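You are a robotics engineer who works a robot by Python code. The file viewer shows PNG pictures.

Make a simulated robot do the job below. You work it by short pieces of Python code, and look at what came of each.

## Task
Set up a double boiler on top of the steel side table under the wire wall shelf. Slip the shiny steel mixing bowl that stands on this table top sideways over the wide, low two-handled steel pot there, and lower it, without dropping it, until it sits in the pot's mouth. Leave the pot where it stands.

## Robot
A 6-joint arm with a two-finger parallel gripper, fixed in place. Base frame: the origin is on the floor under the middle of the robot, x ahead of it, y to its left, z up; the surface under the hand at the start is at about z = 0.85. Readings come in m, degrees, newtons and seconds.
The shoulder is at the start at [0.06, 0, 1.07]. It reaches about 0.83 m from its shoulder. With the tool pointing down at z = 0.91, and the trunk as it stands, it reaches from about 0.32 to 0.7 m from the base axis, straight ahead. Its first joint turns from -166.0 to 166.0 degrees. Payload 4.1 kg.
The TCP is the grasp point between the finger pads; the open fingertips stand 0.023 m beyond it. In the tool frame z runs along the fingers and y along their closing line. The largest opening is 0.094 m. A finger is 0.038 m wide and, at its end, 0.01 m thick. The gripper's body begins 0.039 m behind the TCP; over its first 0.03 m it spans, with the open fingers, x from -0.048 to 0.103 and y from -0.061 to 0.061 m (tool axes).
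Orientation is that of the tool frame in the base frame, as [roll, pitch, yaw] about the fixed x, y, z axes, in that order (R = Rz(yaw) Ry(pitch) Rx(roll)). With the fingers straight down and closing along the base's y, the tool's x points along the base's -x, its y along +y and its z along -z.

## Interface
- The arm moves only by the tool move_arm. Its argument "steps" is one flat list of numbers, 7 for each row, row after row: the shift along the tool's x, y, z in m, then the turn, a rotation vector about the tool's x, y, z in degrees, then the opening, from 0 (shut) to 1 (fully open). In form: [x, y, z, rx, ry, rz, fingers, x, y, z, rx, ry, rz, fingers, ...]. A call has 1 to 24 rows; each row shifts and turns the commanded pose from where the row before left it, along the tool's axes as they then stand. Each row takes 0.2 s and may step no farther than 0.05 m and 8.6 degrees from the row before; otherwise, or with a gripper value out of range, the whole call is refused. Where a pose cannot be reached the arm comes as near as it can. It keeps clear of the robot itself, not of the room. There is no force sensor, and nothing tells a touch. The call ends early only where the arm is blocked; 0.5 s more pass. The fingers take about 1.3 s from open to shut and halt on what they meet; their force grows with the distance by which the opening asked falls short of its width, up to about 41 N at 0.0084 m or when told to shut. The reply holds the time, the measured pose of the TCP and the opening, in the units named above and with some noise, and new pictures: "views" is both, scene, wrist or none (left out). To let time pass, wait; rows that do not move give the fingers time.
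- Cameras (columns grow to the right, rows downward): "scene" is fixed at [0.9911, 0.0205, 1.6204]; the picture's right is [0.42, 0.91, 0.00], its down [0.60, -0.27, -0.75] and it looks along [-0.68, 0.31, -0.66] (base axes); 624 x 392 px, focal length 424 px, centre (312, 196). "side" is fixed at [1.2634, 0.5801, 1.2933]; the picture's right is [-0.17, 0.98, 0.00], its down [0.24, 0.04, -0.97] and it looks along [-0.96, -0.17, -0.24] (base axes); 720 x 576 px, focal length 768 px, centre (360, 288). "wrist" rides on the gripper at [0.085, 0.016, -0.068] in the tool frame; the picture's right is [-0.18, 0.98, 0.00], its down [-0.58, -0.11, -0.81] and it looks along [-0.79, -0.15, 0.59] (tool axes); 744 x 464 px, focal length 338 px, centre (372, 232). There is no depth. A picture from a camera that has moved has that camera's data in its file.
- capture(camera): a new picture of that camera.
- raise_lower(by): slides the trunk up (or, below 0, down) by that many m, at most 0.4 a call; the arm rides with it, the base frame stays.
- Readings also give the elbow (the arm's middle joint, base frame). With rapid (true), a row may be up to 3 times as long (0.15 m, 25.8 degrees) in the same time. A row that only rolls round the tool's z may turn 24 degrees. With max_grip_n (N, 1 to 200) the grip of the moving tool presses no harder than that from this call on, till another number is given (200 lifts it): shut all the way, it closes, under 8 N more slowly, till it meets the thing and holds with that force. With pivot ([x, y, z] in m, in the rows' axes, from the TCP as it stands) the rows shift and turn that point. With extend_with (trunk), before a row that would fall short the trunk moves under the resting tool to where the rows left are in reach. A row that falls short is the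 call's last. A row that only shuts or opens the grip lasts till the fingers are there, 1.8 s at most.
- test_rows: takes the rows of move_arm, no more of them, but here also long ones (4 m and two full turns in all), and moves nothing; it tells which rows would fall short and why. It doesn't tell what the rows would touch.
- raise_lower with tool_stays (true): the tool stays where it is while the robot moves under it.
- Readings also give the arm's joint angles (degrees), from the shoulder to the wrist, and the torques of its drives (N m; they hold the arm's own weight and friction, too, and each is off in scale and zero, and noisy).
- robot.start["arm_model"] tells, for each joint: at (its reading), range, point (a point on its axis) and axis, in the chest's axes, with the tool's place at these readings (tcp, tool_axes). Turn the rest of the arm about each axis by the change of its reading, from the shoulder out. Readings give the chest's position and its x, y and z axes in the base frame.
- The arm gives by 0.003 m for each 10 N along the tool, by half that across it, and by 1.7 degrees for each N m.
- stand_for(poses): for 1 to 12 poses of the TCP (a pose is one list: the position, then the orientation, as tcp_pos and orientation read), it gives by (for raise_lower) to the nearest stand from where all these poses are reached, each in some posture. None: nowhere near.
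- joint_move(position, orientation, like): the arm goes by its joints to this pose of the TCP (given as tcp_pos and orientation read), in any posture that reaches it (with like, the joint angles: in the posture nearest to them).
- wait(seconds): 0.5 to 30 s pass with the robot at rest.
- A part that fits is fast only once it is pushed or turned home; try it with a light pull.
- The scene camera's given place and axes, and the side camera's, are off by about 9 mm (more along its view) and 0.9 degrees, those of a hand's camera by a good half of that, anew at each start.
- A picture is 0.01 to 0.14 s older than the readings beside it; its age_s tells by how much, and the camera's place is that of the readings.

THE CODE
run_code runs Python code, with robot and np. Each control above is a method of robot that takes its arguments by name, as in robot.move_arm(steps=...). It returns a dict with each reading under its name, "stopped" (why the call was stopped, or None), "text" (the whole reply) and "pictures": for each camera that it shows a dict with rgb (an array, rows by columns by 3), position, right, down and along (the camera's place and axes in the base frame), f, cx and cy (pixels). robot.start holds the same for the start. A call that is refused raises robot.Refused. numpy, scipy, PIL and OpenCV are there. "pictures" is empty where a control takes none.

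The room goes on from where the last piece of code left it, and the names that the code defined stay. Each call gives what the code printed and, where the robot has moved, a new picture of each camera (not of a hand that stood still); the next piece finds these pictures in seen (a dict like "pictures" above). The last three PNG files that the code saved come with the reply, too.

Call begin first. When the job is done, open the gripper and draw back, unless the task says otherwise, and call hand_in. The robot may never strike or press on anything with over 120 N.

Request:
begin()

```text
The code runs in /workdir/runs/start0.
time_s: 0.0
tcp_pos: [0.0613, 0.3527, 1.2446]
orientation: [-180.0, -0.1, -179.9]
grip_width: 0.094
joint angles: [-89.8, -3.7, 0.0, 93.4, 0.0, 90.3, 89.7]
joint torques: [0.15, -11.14, 0.2, -5.31, 0.0, 0.19, -0.04]
elbow: [0.0601, 0.0158, 1.383]
trunk travel left (down, up): [-0.5, 0.09]
chest position: [-0.0006, -0.0004, 1.0699]
chest axes: [[1.0, 0.0004, 0.0], [-0.0004, 1.0, -0.0001], [0.0, 0.0001, 1.0]]
at 0 s; pictures: scene, wrist, side
```

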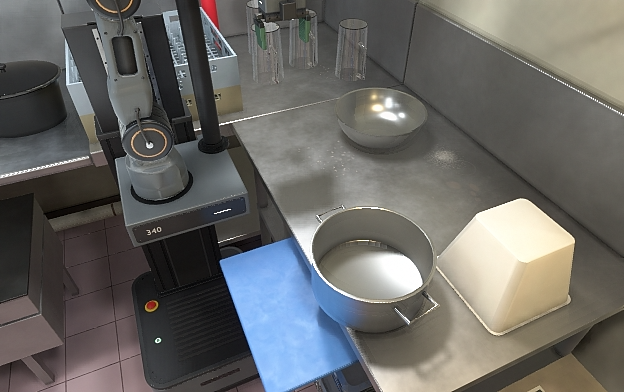

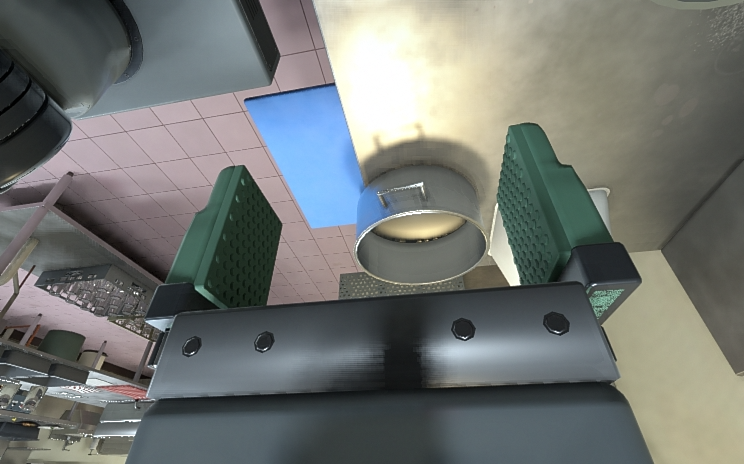

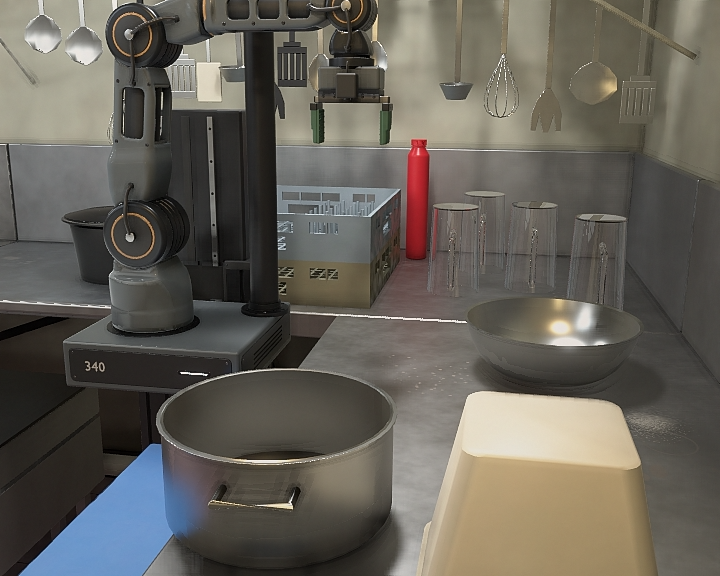

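```python
import json, pprint
s=robot.start
for k,v in s.items():
    if k not in('pictures','text'): print(k, v)
for c,p in s['pictures'].items():
    print(c,{k:v for k,v in p.items() if k!='rgb'})
from PIL import Image
def save(p,name,sc=2,box=None):
    im=Image.fromarray(np.asarray(p['rgb']).astype(np.uint8))
    if box: im=im.crop(box)
    im=im.resize((int(im.width*sc),int(im.height*sc)),Image.LANCZOS); im.save(name)
save(s['pictures']['scene'],'a.png',2.5)
save(s['pictures']['side'],'b.png',2)
```

```text
stopped None
time_s 0.0
tcp_pos [0.0613, 0.3527, 1.2446]
orientation [-180.0, -0.1, -179.9]
grip_width 0.094
joint angles [-89.8, -3.7, 0.0, 93.4, 0.0, 90.3, 89.7]
joint torques [0.15, -11.14, 0.2, -5.31, 0.0, 0.19, -0.04]
elbow [0.0601, 0.0158, 1.383]
trunk travel left (down, up) [-0.5, 0.09]
chest position [-0.0006, -0.0004, 1.0699]
chest axes [[1.0, 0.0004, 0.0], [-0.0004, 1.0, -0.0001], [0.0, 0.0001, 1.0]]
arm_model {'at': [-89.75, -3.73, 0.0, 93.37, 0.0, 90.34, 89.66], 'range': [[-164.0, 164.0], [-84.0, 118.0], [0.0, 0.0], [2.0, 147.0], [-164.0, 164.0], [-115.0, 115.0], [-172.0, 172.0]], 'point': [[0.06, -0.0001, -0.1608], [0.0601, -0.0001, 0.0001], [0.06, -0.0062, 0.0935], [0.0601, 0.0157, 0.3139], [0.0606, 0.1232, 0.3509], [0.0616, 0.3522, 0.3523], [0.0616, 0.3523, 0.2823]], 'axis': [[0.0, 0.0001, -1.0], [-1.0, 0.0043, 0.0], [0.0, 0.0, 0.0], [-1.0, 0.0043, 0.0], [0.0043, 1.0, 0.0065], [-1.0, 0.0043, 0.0001], [-0.0001, 0.0006, -1.0]], 'slides': [False, False, False, False, False, False, False], 'tcp': [0.0616, 0.3523, 0.1753], 'tool_axes': [[-1.0, -0.0016, 0.0001], [-0.0016, 1.0, 0.0006], [-0.0001, 0.0006, -1.0]]}
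scene {'position': array([0.9911, 0.0205, 1.6204]), 'right': array([0.4153, 0.9097, 0.    ]), 'down': array([ 0.6019, -0.2748, -0.7498]), 'along': array([-0.6821,  0.3114, -0.6617]), 'f': 423.8, 'cx': 312.0, 'cy': 196.0, 'age_s': 0.046}
wrist {'position': array([-0.0242,  0.369 ,  1.3132]), 'right': array([0.1833, 0.9831, 0.0018]), 'down': array([ 0.5804, -0.1097,  0.8069]), 'along': array([ 0.7934, -0.1468, -0.5907]), 'f': 338.0, 'cx': 372.0, 'cy': 232.0, 'age_s': 0.042}
side {'position': array([1.2634, 0.5801, 1.2933]), 'right': array([-0.1746,  0.9846,  0.    ]), 'down': array([ 0.236 ,  0.0418, -0.9709]), 'along': array([-0.9559, -0.1695, -0.2396]), 'f': 767.5, 'cx': 360.0, 'cy': 288.0, 'age_s': 0.024}
at 0 s; pictures: a.png, b.png
```

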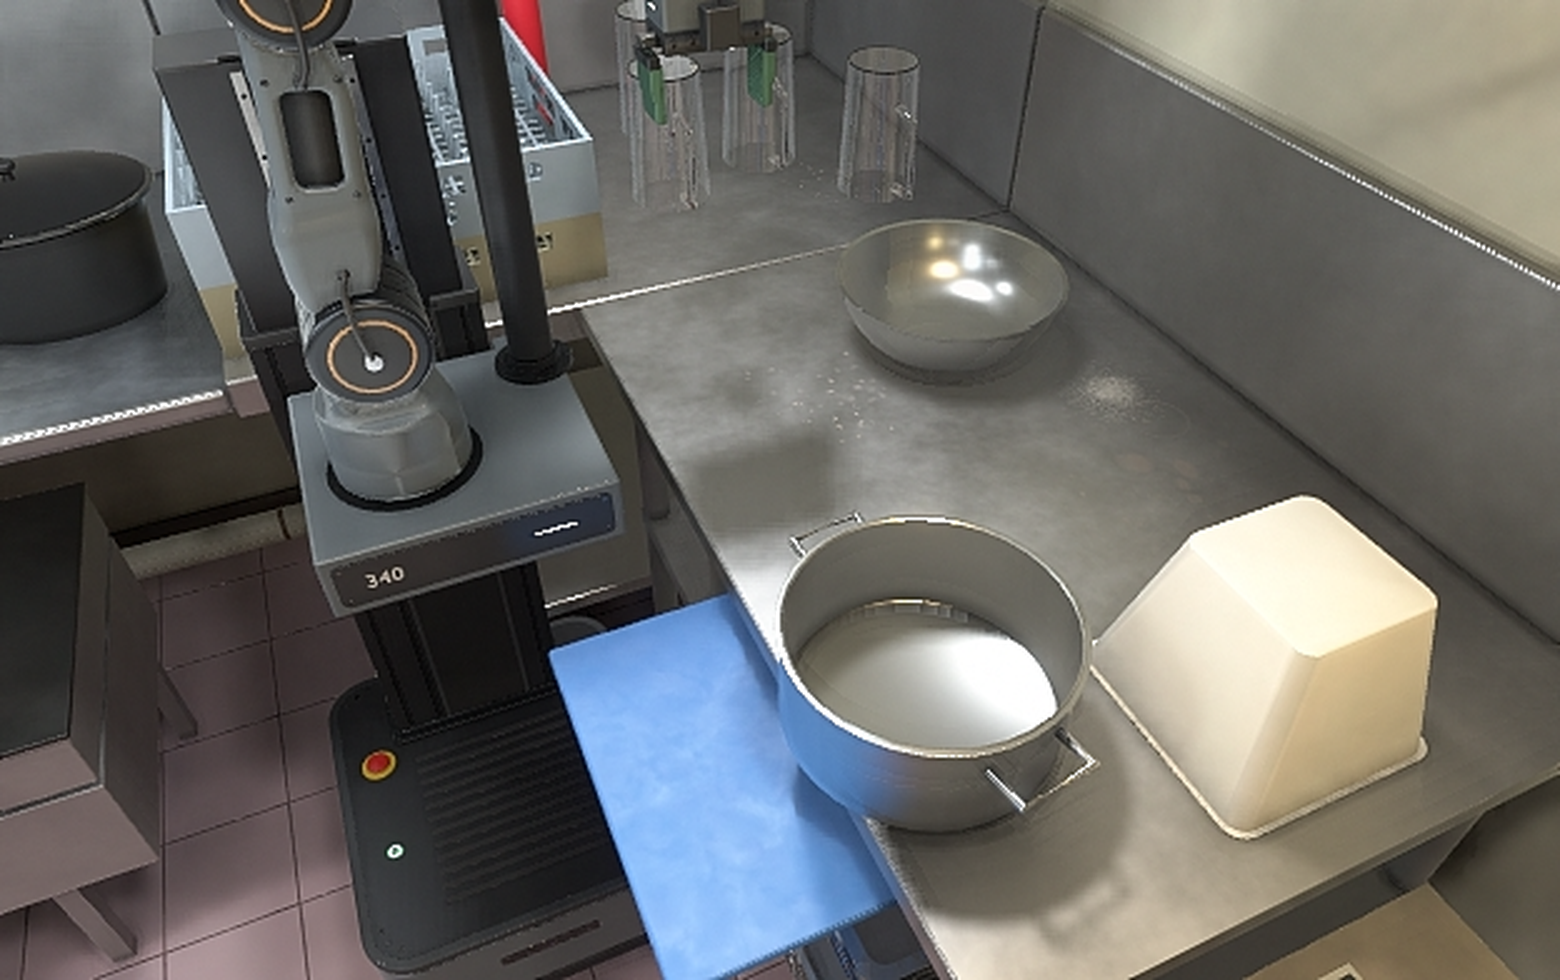

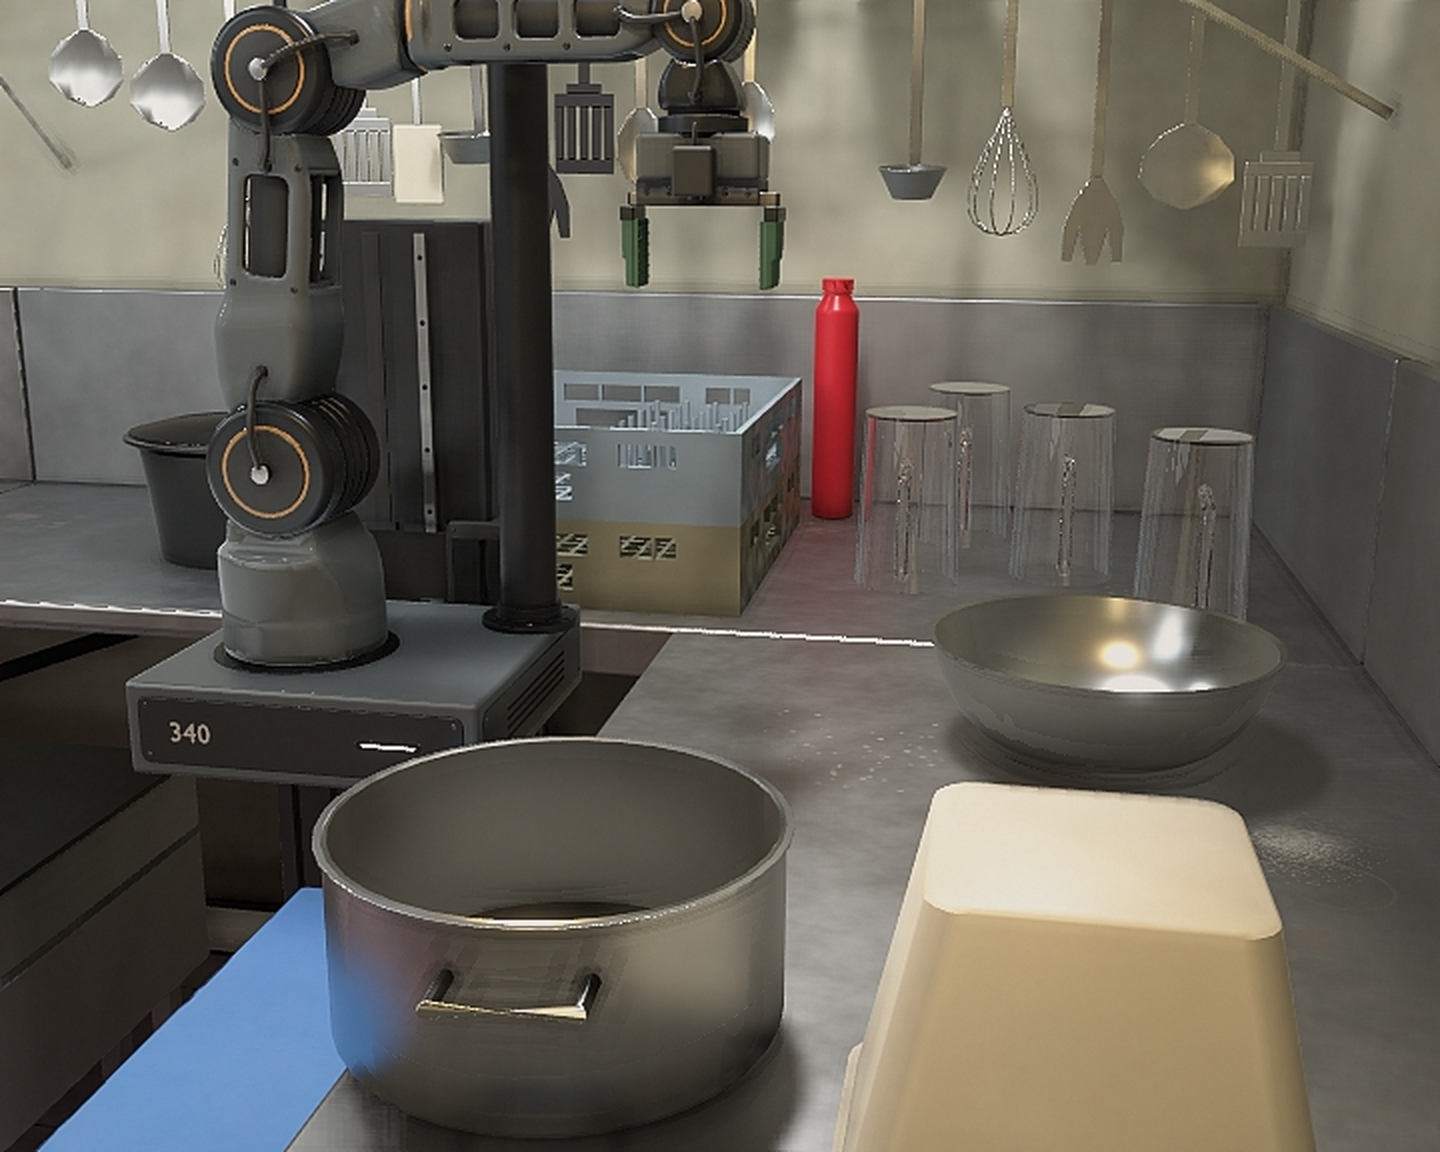

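```python
P0=s['pictures']
save(P0['scene'],'a.png',8,(320,75,440,165))
save(P0['side'],'b.png',6,(455,285,655,405))
save(P0['scene'],'c.png',6,(295,195,455,345))
```

```text
at 0 s; pictures: a.png, b.png, c.png
```

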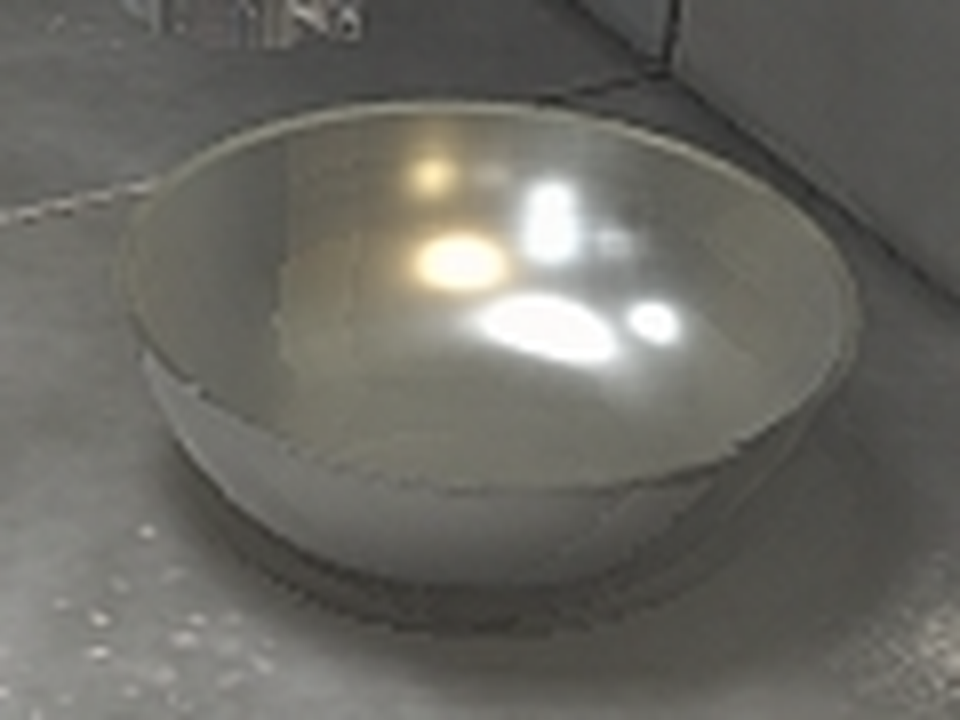

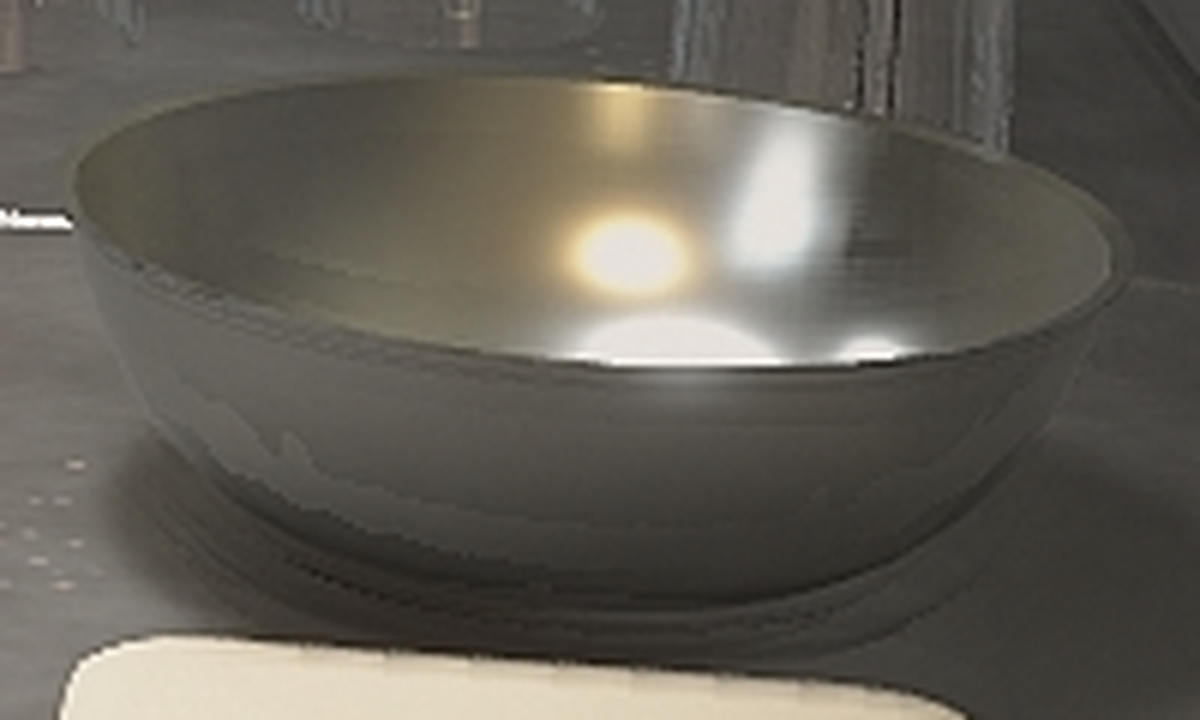

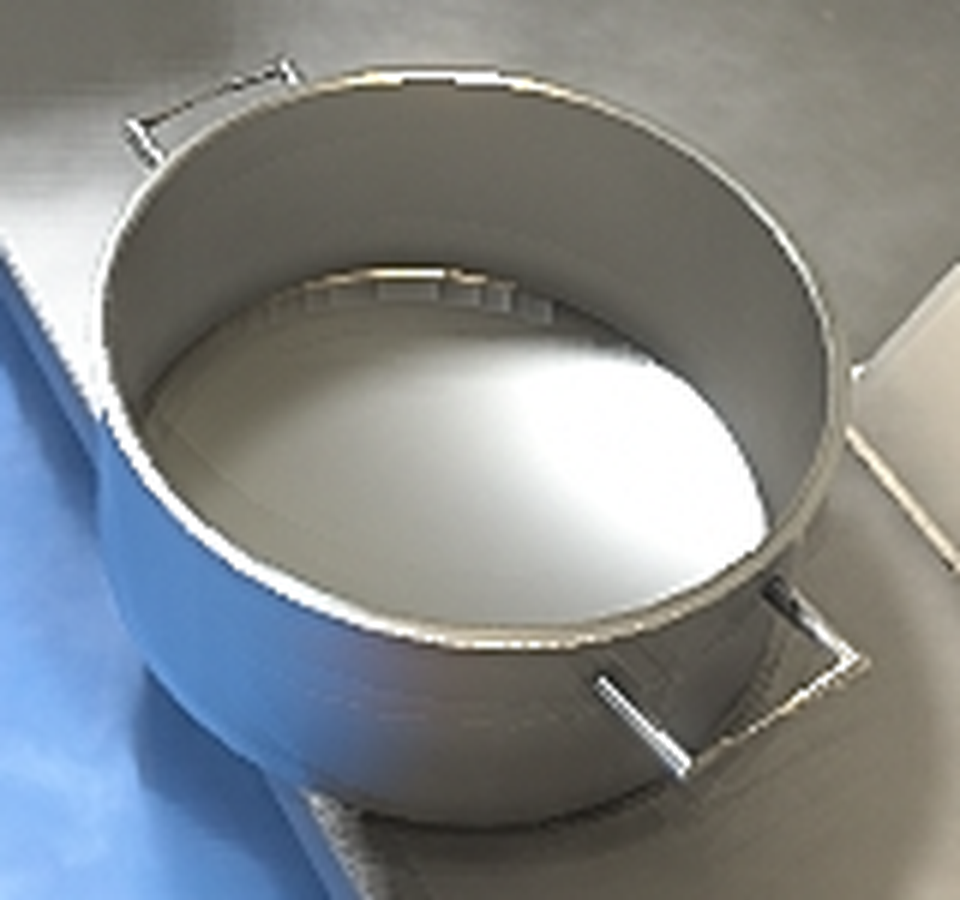

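```python
from scipy.optimize import least_squares
from scipy.spatial.transform import Rotation as Rot
def ray(p,u,v):
    d=np.array(p['along'])+np.array(p['right'])*(u-p['cx'])/p['f']+np.array(p['down'])*(v-p['cy'])/p['f']
    return d/np.linalg.norm(d)
def proj(p,X):
    d=np.atleast_2d(X)-np.array(p['position'])
    z=d@np.array(p['along'])
    return np.c_[p['cx']+p['f']*(d@np.array(p['right']))/z,p['cy']+p['f']*(d@np.array(p['down']))/z]
def onz(p,u,v,z):
    d=ray(p,u,v);o=np.array(p['position']);return o+d*(z-o[2])/d[2]
def tri(obs):
    A=np.zeros((3,3));b=np.zeros(3)
    for p,u,v in obs:
        d=ray(p,u,v);M=np.eye(3)-np.outer(d,d);A+=M;b+=M@np.array(p['position'])
    X=np.linalg.solve(A,b)
    return X,[ (proj(p,X)[0]-[u,v]).round(1) for p,u,v in obs]
th=np.linspace(0,2*np.pi,1441)
def circ(c,r): return np.c_[c[0]+r*np.cos(th),c[1]+r*np.sin(th),c[2]+0*th]
def cdist(p,pts,C):
    q=proj(p,C);out=[]
    cen=q.mean(0)
    for u in pts:
        d=np.linalg.norm(q-u,axis=1);i=min(max(d.argmin(),1),len(q)-2)
        t=q[i+1]-q[i-1];n=np.array([t[1],-t[0]]);n/=np.linalg.norm(n)
        if n@(q[i]-cen)<0:n=-n
        out.append(n@(u-q[i]))
    return np.array(out)
def fitc(obs,x0):
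    r=least_squares(lambda x:np.concatenate([cdist(p,pts,circ(x[:3],x[3])) for p,pts in obs]),x0,diff_step=1e-4)
    return r.x.round(4),np.sqrt(np.mean(r.fun**2)).round(2)
def un(pts,sc,o): return np.array(pts)/sc+np.array(o)
b_sc=un([(112,270),(160,180),(280,120),(430,98),(600,114),(760,180),(862,315),(800,405),(700,472),(520,492),(330,465),(190,390)],8,(320,75))
b_si=un([(58,185),(150,105),(300,75),(450,70),(700,88),(900,120),(1060,180),(1135,255),(1060,325),(900,365),(700,375),(500,362),(300,325),(140,272)],6,(455,285))
print('bowl',fitc([(P0['scene'],b_sc),(P0['side'],b_si)],[0,.65,.93,.13]))
p_sc=un([(98,330),(150,178),(280,92),(440,66),(620,105),(770,210),(850,380),(810,520),(680,618),(510,650),(330,615),(180,520)],6,(295,195))
p_si=un([(312,845),(360,780),(450,748),(570,736),(700,755),(770,790),(794,830),(760,875),(660,918),(530,928),(420,918),(340,885)],2,(0,0))
p_wr=np.array([(354,250),(372,222),(420,209),(465,217),(487,242),(470,270),(420,286),(375,277)])
print('pot',fitc([(P0['scene'],p_sc),(P0['side'],p_si)],[.5,.35,.97,.13]))
print('pot',fitc([(P0['scene'],p_sc),(P0['side'],p_si),(P0['wrist'],p_wr)],[.5,.35,.97,.13]))
print('table corner',tri([(P0['scene'],582/2.5,312/2.5),(P0['side'],672/2,634/2)]))
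print('tub top', tri([(P0['scene'],1195/2.5,535/2.5),(P0['side'],940/2,790/2)]), tri([(P0['scene'],1308/2.5,655/2.5),(P0['side'],930/2,908/2)]))
print('fingers', tri([(P0['scene'],657/2.5,122/2.5),(P0['side'],636/2,287/2)]), tri([(P0['scene'],762/2.5,105/2.5),(P0['side'],768/2,289/2)]))
print('wall', onz(P0['scene'],1005/2.5,210/2.5,.85),onz(P0['scene'],1560/2.5,645/2.5,.85), onz(P0['side'],1365/2,665/2,.85))
```

```text
bowl (array([0.0248, 0.6822, 0.9457, 0.143 ]), np.float64(2.48))
pot (array([0.5281, 0.3632, 0.9729, 0.1261]), np.float64(2.11))
pot (array([0.5232, 0.3618, 0.9702, 0.1269]), np.float64(2.3))
table corner (array([-0.20139314,  0.27623775,  0.87040514]), [array([-0.9,  2.4]), array([ 2.5, -3.2])])
tub top (array([0.5775302 , 0.5686251 , 1.02948534]), [array([-1.8,  3.9]), array([ 5.5, -7.1])]) (array([0.70262203, 0.56700112, 1.02553978]), [array([-0.9,  2.1]), array([ 3.3, -4.1])])
fingers (array([0.08659016, 0.30822371, 1.22977257]), [array([-0.8,  2. ]), array([ 1.7, -2.6])]) (array([0.08897159, 0.41154764, 1.22943879]), [array([-0.9,  1.9]), array([ 1.7, -2.7])])
wall [-0.26031816  0.97980721  0.85      ] [0.70316841 0.96020543 0.85      ] [-0.25812124  0.94962203  0.85      ]
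at 0 s; pictures: none, as the robot has not moved
```

```python
def Rof(o): return Rot.from_euler('xyz',o,degrees=True)
state={'r':s}
log=[]
def cur():
    r=state['r'];return np.array(r['tcp_pos'],float),Rof(r['orientation'])
def rows_to(p0,R0,p1,R1,g,dl=0.03,da=6,n=None):
    rv=(R0.inv()*R1).as_rotvec()
    if n is None: n=int(max(1,np.ceil(np.linalg.norm(p1-p0)/dl),np.ceil(np.degrees(np.linalg.norm(rv))/da)))
    out=[];R=R0
    for i in range(n):
        out.append(list(R.inv().apply((p1-p0)/n))+list(np.degrees(rv/n))+[g])
        R=R*Rot.from_rotvec(rv/n)
    return out
def show(r):
    print({k:r.get(k) for k in('stopped','time_s','tcp_pos','orientation','grip_width','joint angles','joint torques','elbow')})
def run(rows,**kw):
    for i in range(0,len(rows),24):
        r=robot.move_arm(steps=[float(x) for row in rows[i:i+24] for x in row],**kw)
        state['r']=r
        if r['stopped']: print(r['text']);break
    show(r);return r
def go(p1,R1=None,g=1,dl=0.03,da=6,**kw):
    p0,R0=cur()
    if R1 is None:R1=R0
    return run(rows_to(p0,R0,np.array(p1,float),R1,g,dl,da),**kw)
def test(p1,R1):
    p0,R0=cur()
    rows=rows_to(p0,R0,np.array(p1,float),R1,1,n=6)
    print(robot.test_rows(steps=[float(x) for row in rows for x in row])['text'])
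def snap(tag):
    d={'tag':tag,'pos':cur()[0],'R':cur()[1],'w':state['r']['grip_width']}
    for c in('scene','side','wrist'):
        r=robot.capture(camera=c);d[c]=r['pictures'][c]
    log.append(d);return d
log.append({'tag':'start','pos':cur()[0],'R':cur()[1],'w':.094,**P0})
R1=Rof([180,0,-90])
test([0.06,0.36,1.2],R1)
go([0.06,0.36,1.2],R1)
d=snap('look1')
```

```text
every row is in reach
{'stopped': None, 'time_s': 3.5, 'tcp_pos': [0.0612, 0.3601, 1.2005], 'orientation': [180.0, 0.0, -90.0], 'grip_width': 0.094, 'joint angles': [-89.9, -2.7, 0.0, 99.9, 0.0, 82.8, 0.0], 'joint torques': [-0.15, -10.98, 0.28, -5.23, -0.02, 0.15, -0.01], 'elbow': [0.0602, 0.0208, 1.3825]}
at 3 s; pictures: scene, wrist, side
```

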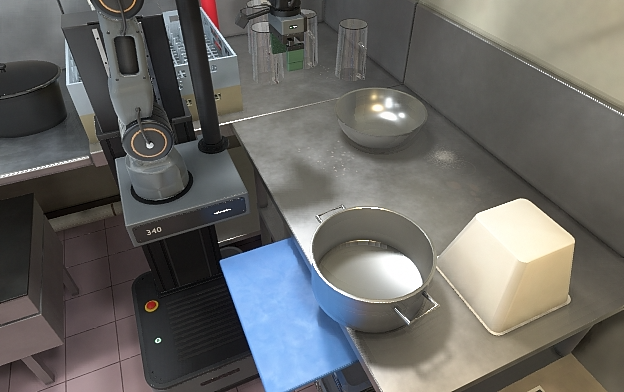

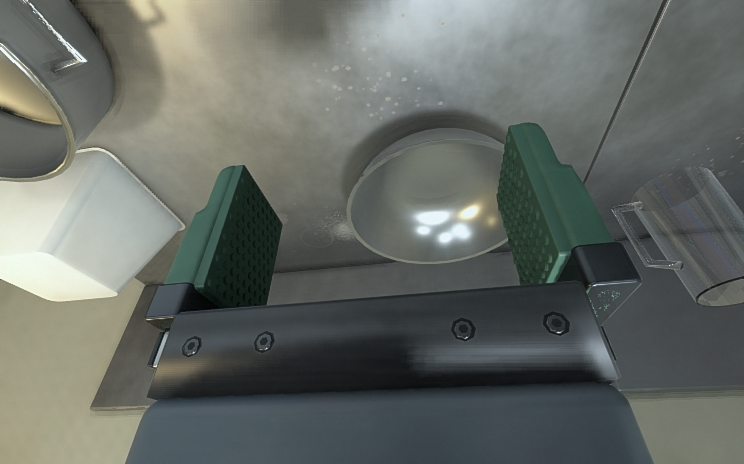

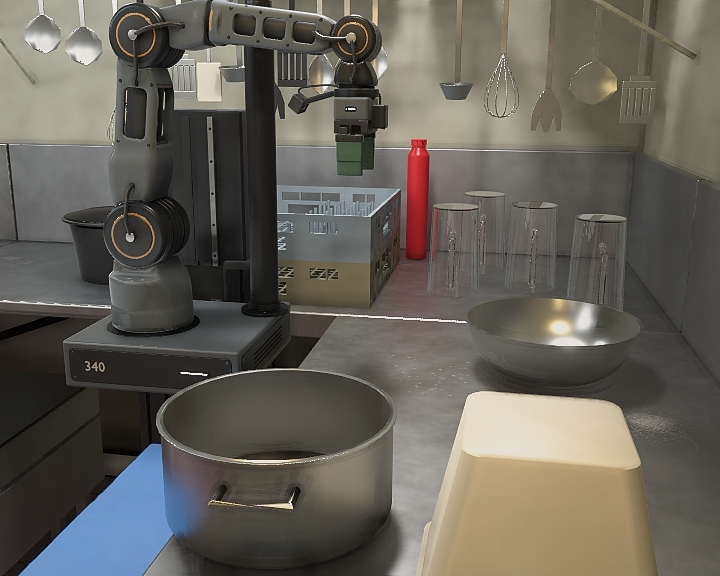

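```python
R2=Rot.from_euler('x',65,degrees=True)*R1
p2=np.array([0.06,0.31,1.25])+R2.apply([0,0,.177])
print(p2);test(p2,R2)
go(p2,R2)
d=snap('shelf')
```

```text
[0.06       0.47041648 1.17519657]
every row is in reach
{'stopped': None, 'time_s': 6.1, 'tcp_pos': [0.0591, 0.4693, 1.1774], 'orientation': [-179.3, 65.2, -89.2], 'grip_width': 0.094, 'joint angles': [-90.0, -6.9, 0.0, 126.3, -0.3, -4.6, 0.0], 'joint torques': [-0.04, -11.12, 0.19, -5.5, 0.06, -0.88, -0.07], 'elbow': [0.0563, -0.0004, 1.383]}
at 6 s; pictures: scene, wrist, side
```

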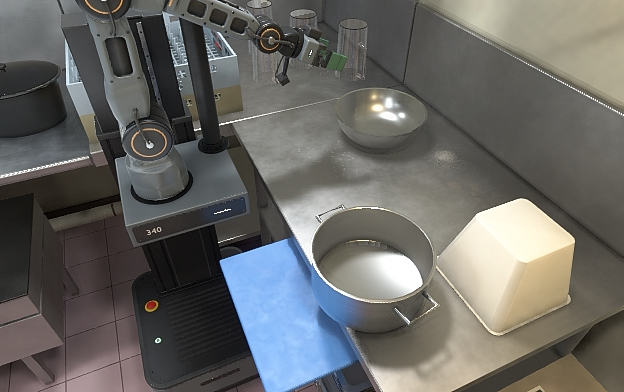

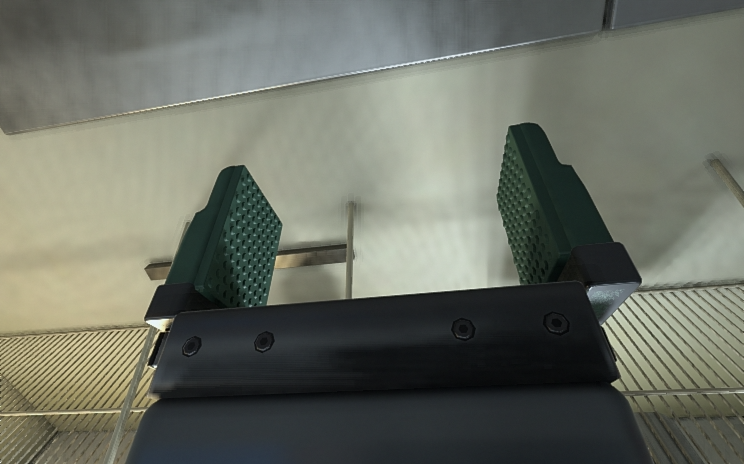

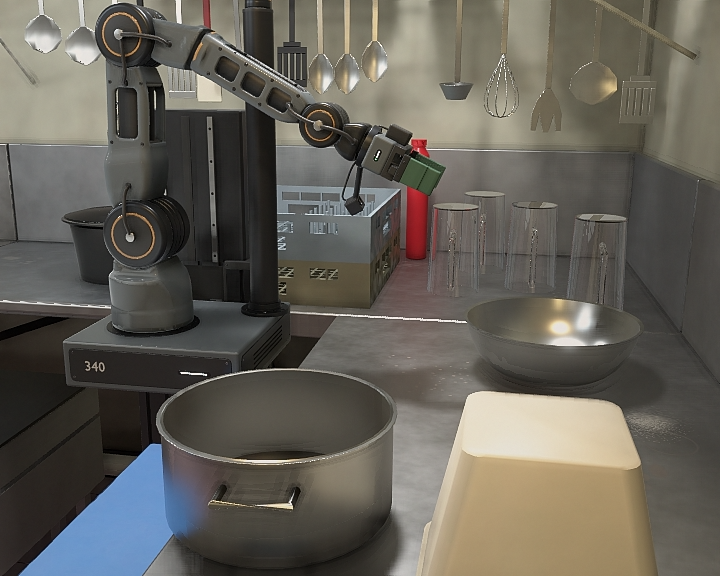

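```python
go([0.06,0.40,1.15],R1)
d1=snap('b1'); save(d1['wrist'],'a.png',2)
go([0.0,0.52,1.18],R1)
d2=snap('b2'); save(d2['wrist'],'b.png',2)
```

```text
{'stopped': None, 'time_s': 8.7, 'tcp_pos': [0.0609, 0.4006, 1.1498], 'orientation': [-179.9, -0.1, -90.3], 'grip_width': 0.094, 'joint angles': [-90.0, 5.5, 0.0, 99.3, -0.1, 75.3, 0.4], 'joint torques': [0.1, -14.34, 0.32, -5.33, -0.04, 0.21, -0.01], 'elbow': [0.0606, 0.0674, 1.3779]}
{'stopped': None, 'time_s': 10.1, 'tcp_pos': [-0.0023, 0.5203, 1.1772], 'orientation': [179.7, -0.1, -89.9], 'grip_width': 0.094, 'joint angles': [-96.8, 29.6, 0.0, 61.2, 0.3, 89.3, 6.6], 'joint torques': [0.43, -23.41, 0.19, -5.15, 0.09, 0.16, -0.07], 'elbow': [0.0398, 0.1836, 1.3212]}
at 10 s; pictures: scene, wrist, side, a.png, b.png
```

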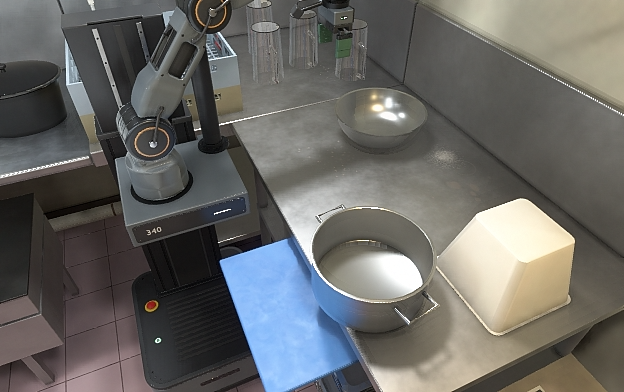

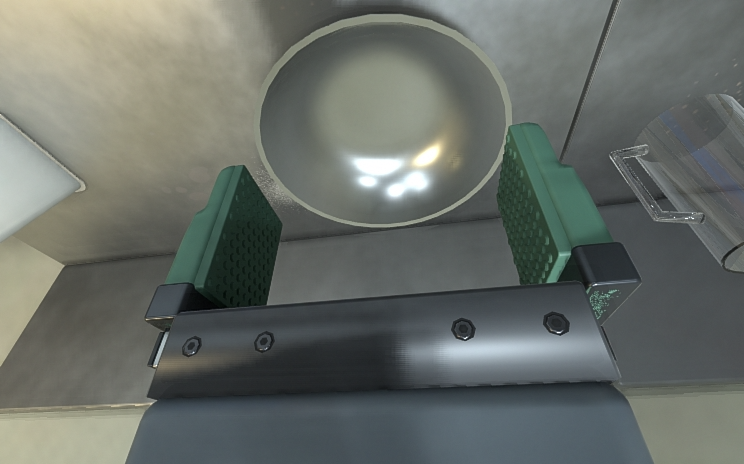

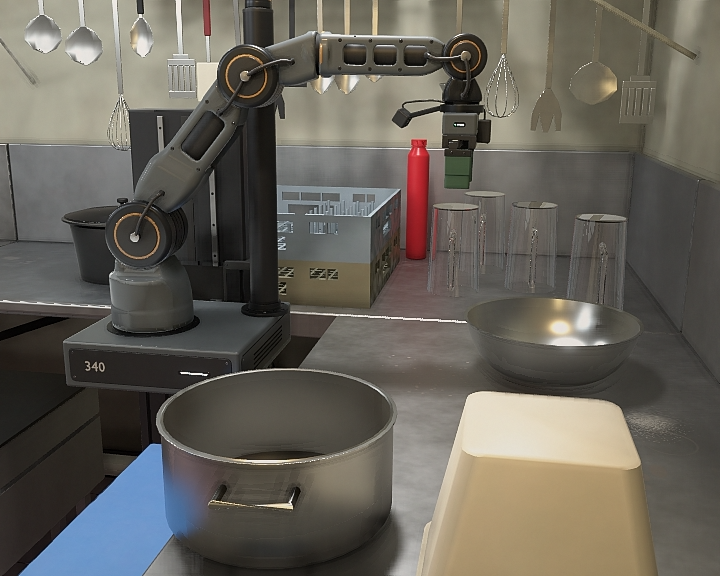

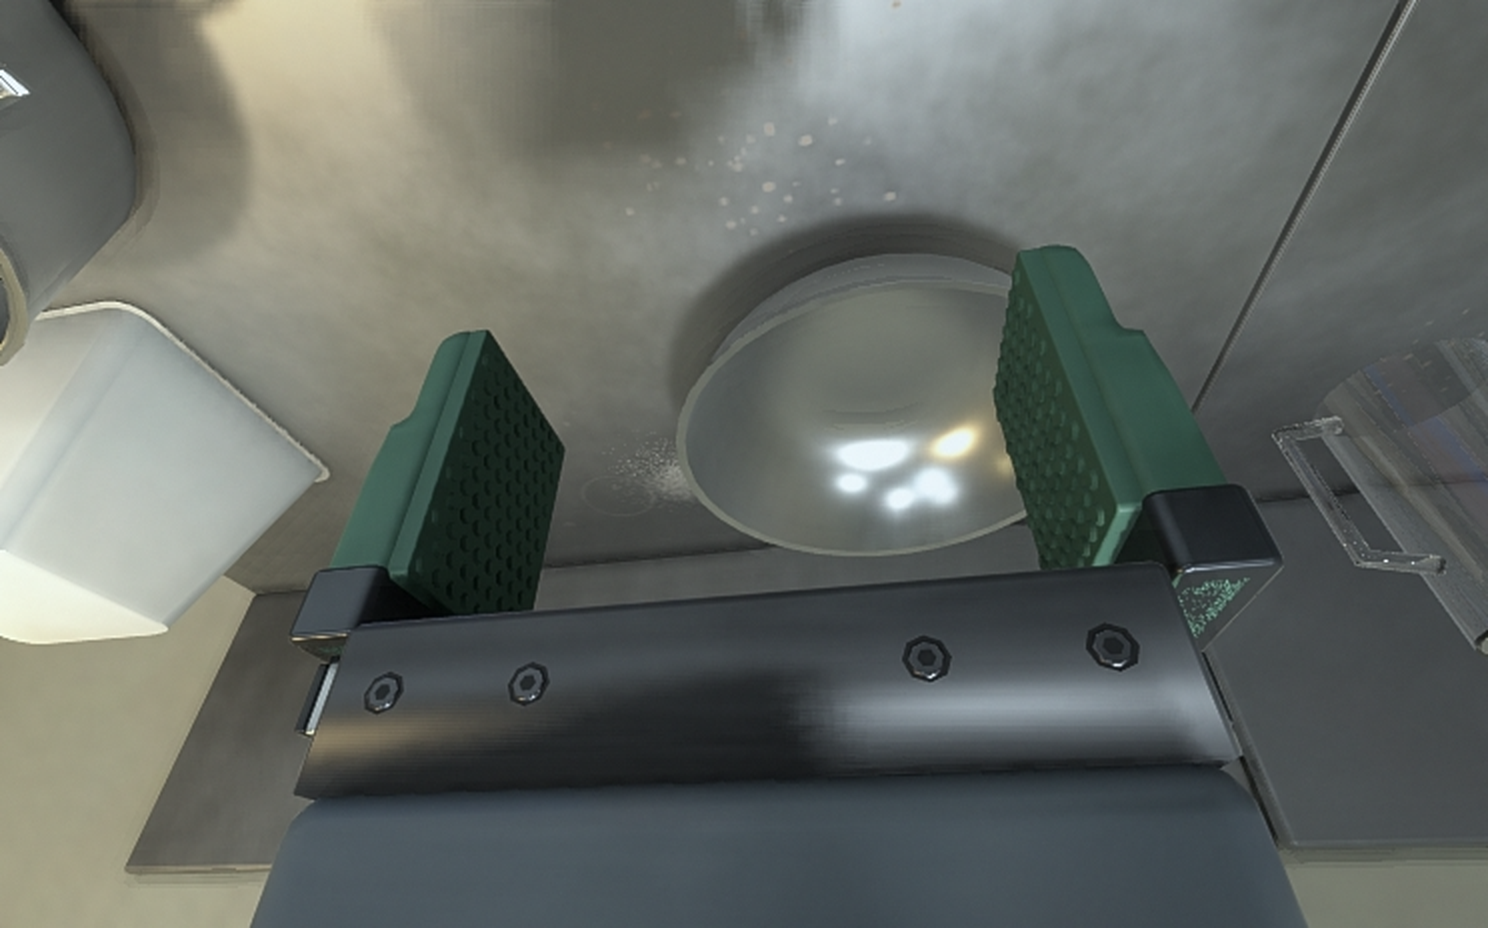

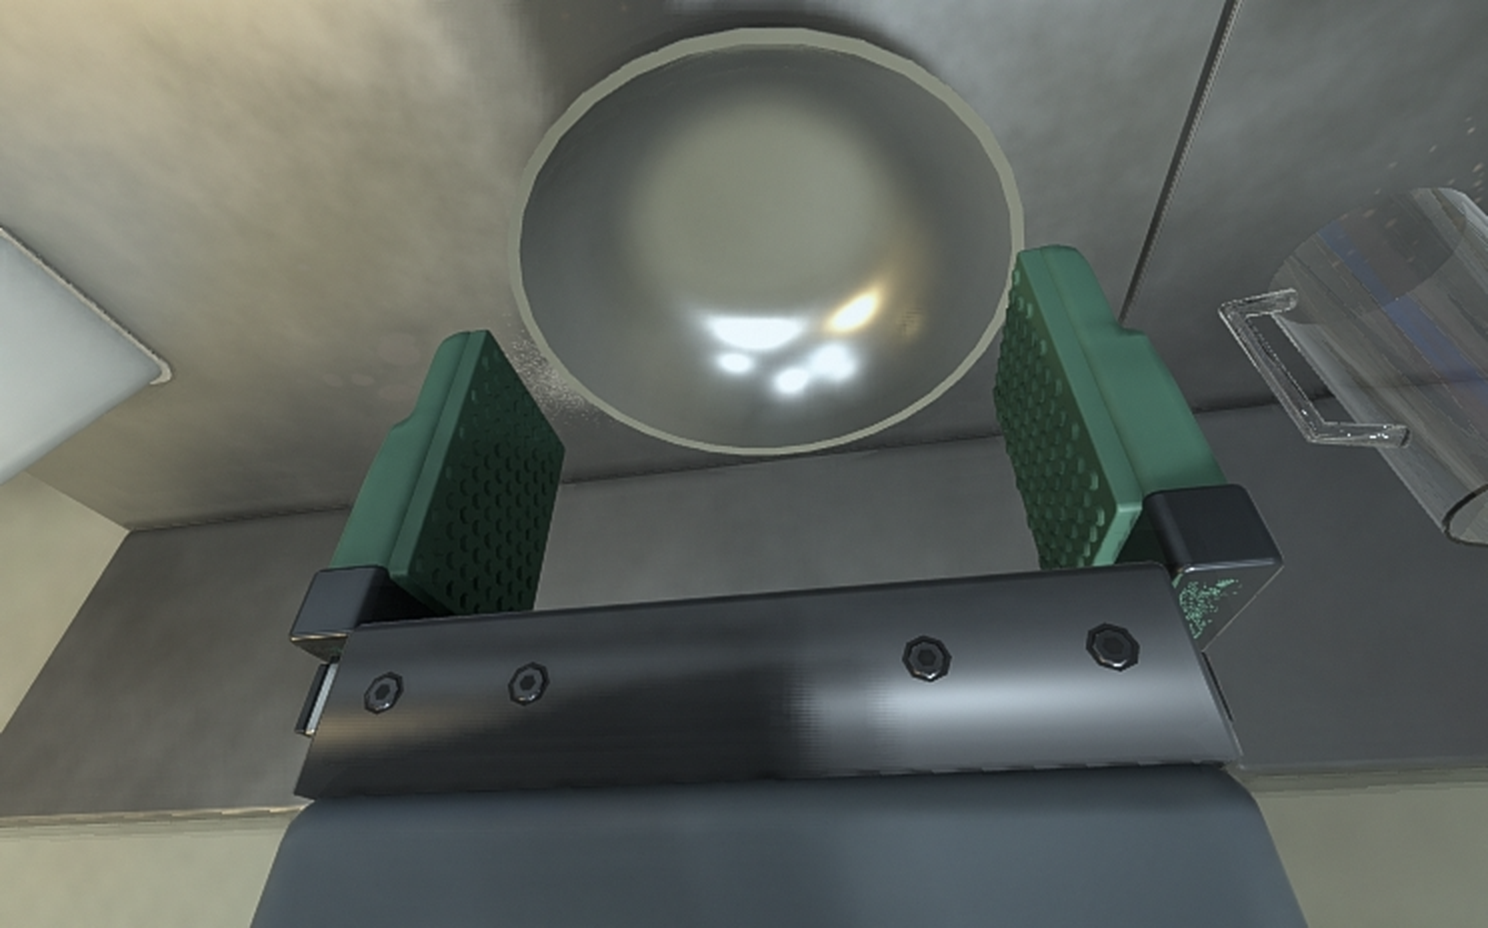

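```python
R3=Rof([180,0,-20])
test([0.19,0.60,1.15],R3)
go([0.19,0.60,1.15],R3)
d3=snap('b3'); save(d3['wrist'],'a.png',2)
R4=Rof([180,0,-90])
go([0.30,0.40,1.2],R4)
go([0.50,0.20,1.2],R4)
d4=snap('p1'); save(d4['wrist'],'b.png',2)
R5=Rof([180,0,180])
go([0.37,0.33,1.18],R5)
d5=snap('p2'); save(d5['wrist'],'c.png',2)
```

```text
would fall short: row 6 (row 6: the arm is stretched; short by 0.026 m and 9.0 degrees; the last pose is in reach with the trunk moved by 0.05 m; with extend_with the robot looks for a place from which the rows are in reach)
{'stopped': None, 'time_s': 12.7, 'tcp_pos': [0.1662, 0.5882, 1.1551], 'orientation': [180.0, 0.0, -29.7], 'grip_width': 0.094, 'joint angles': [-79.7, 60.1, 0.0, 11.8, 0.0, 108.1, -70.7], 'joint torques': [0.11, -30.23, 0.21, -4.55, -0.12, 0.15, 0.01], 'elbow': [0.1095, 0.2858, 1.1929]}
{'stopped': None, 'time_s': 15.5, 'tcp_pos': [0.3, 0.4013, 1.2002], 'orientation': [179.8, 0.2, -89.8], 'grip_width': 0.094, 'joint angles': [-58.9, 17.5, 0.0, 75.3, 0.3, 87.2, -31.4], 'joint torques': [-0.1, -18.98, 0.23, -5.32, -0.08, 0.22, -0.08], 'elbow': [0.1252, 0.1105, 1.3572]}
{'stopped': None, 'time_s': 17.9, 'tcp_pos': [0.5016, 0.2, 1.2014], 'orientation': [-179.8, 0.1, -90.0], 'grip_width': 0.094, 'joint angles': [-24.3, 21.2, 0.0, 69.9, 0.0, 88.8, -65.7], 'joint torques': [-0.02, -20.92, 0.29, -5.03, -0.13, 0.12, 0.01], 'elbow': [0.193, 0.0617, 1.3467]}
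{'stopped': None, 'time_s': 21.6, 'tcp_pos': [0.3695, 0.3292, 1.1814], 'orientation': [-179.9, 0.1, -179.9], 'grip_width': 0.094, 'joint angles': [-46.8, 14.4, 0.0, 82.7, -0.2, 82.9, 46.7], 'joint torques': [-0.28, -17.31, 0.17, -5.47, -0.04, 0.26, 0.02], 'elbow': [0.1352, 0.0811, 1.3655]}
at 22 s; pictures: scene, wrist, side, a.png, b.png, c.png
```

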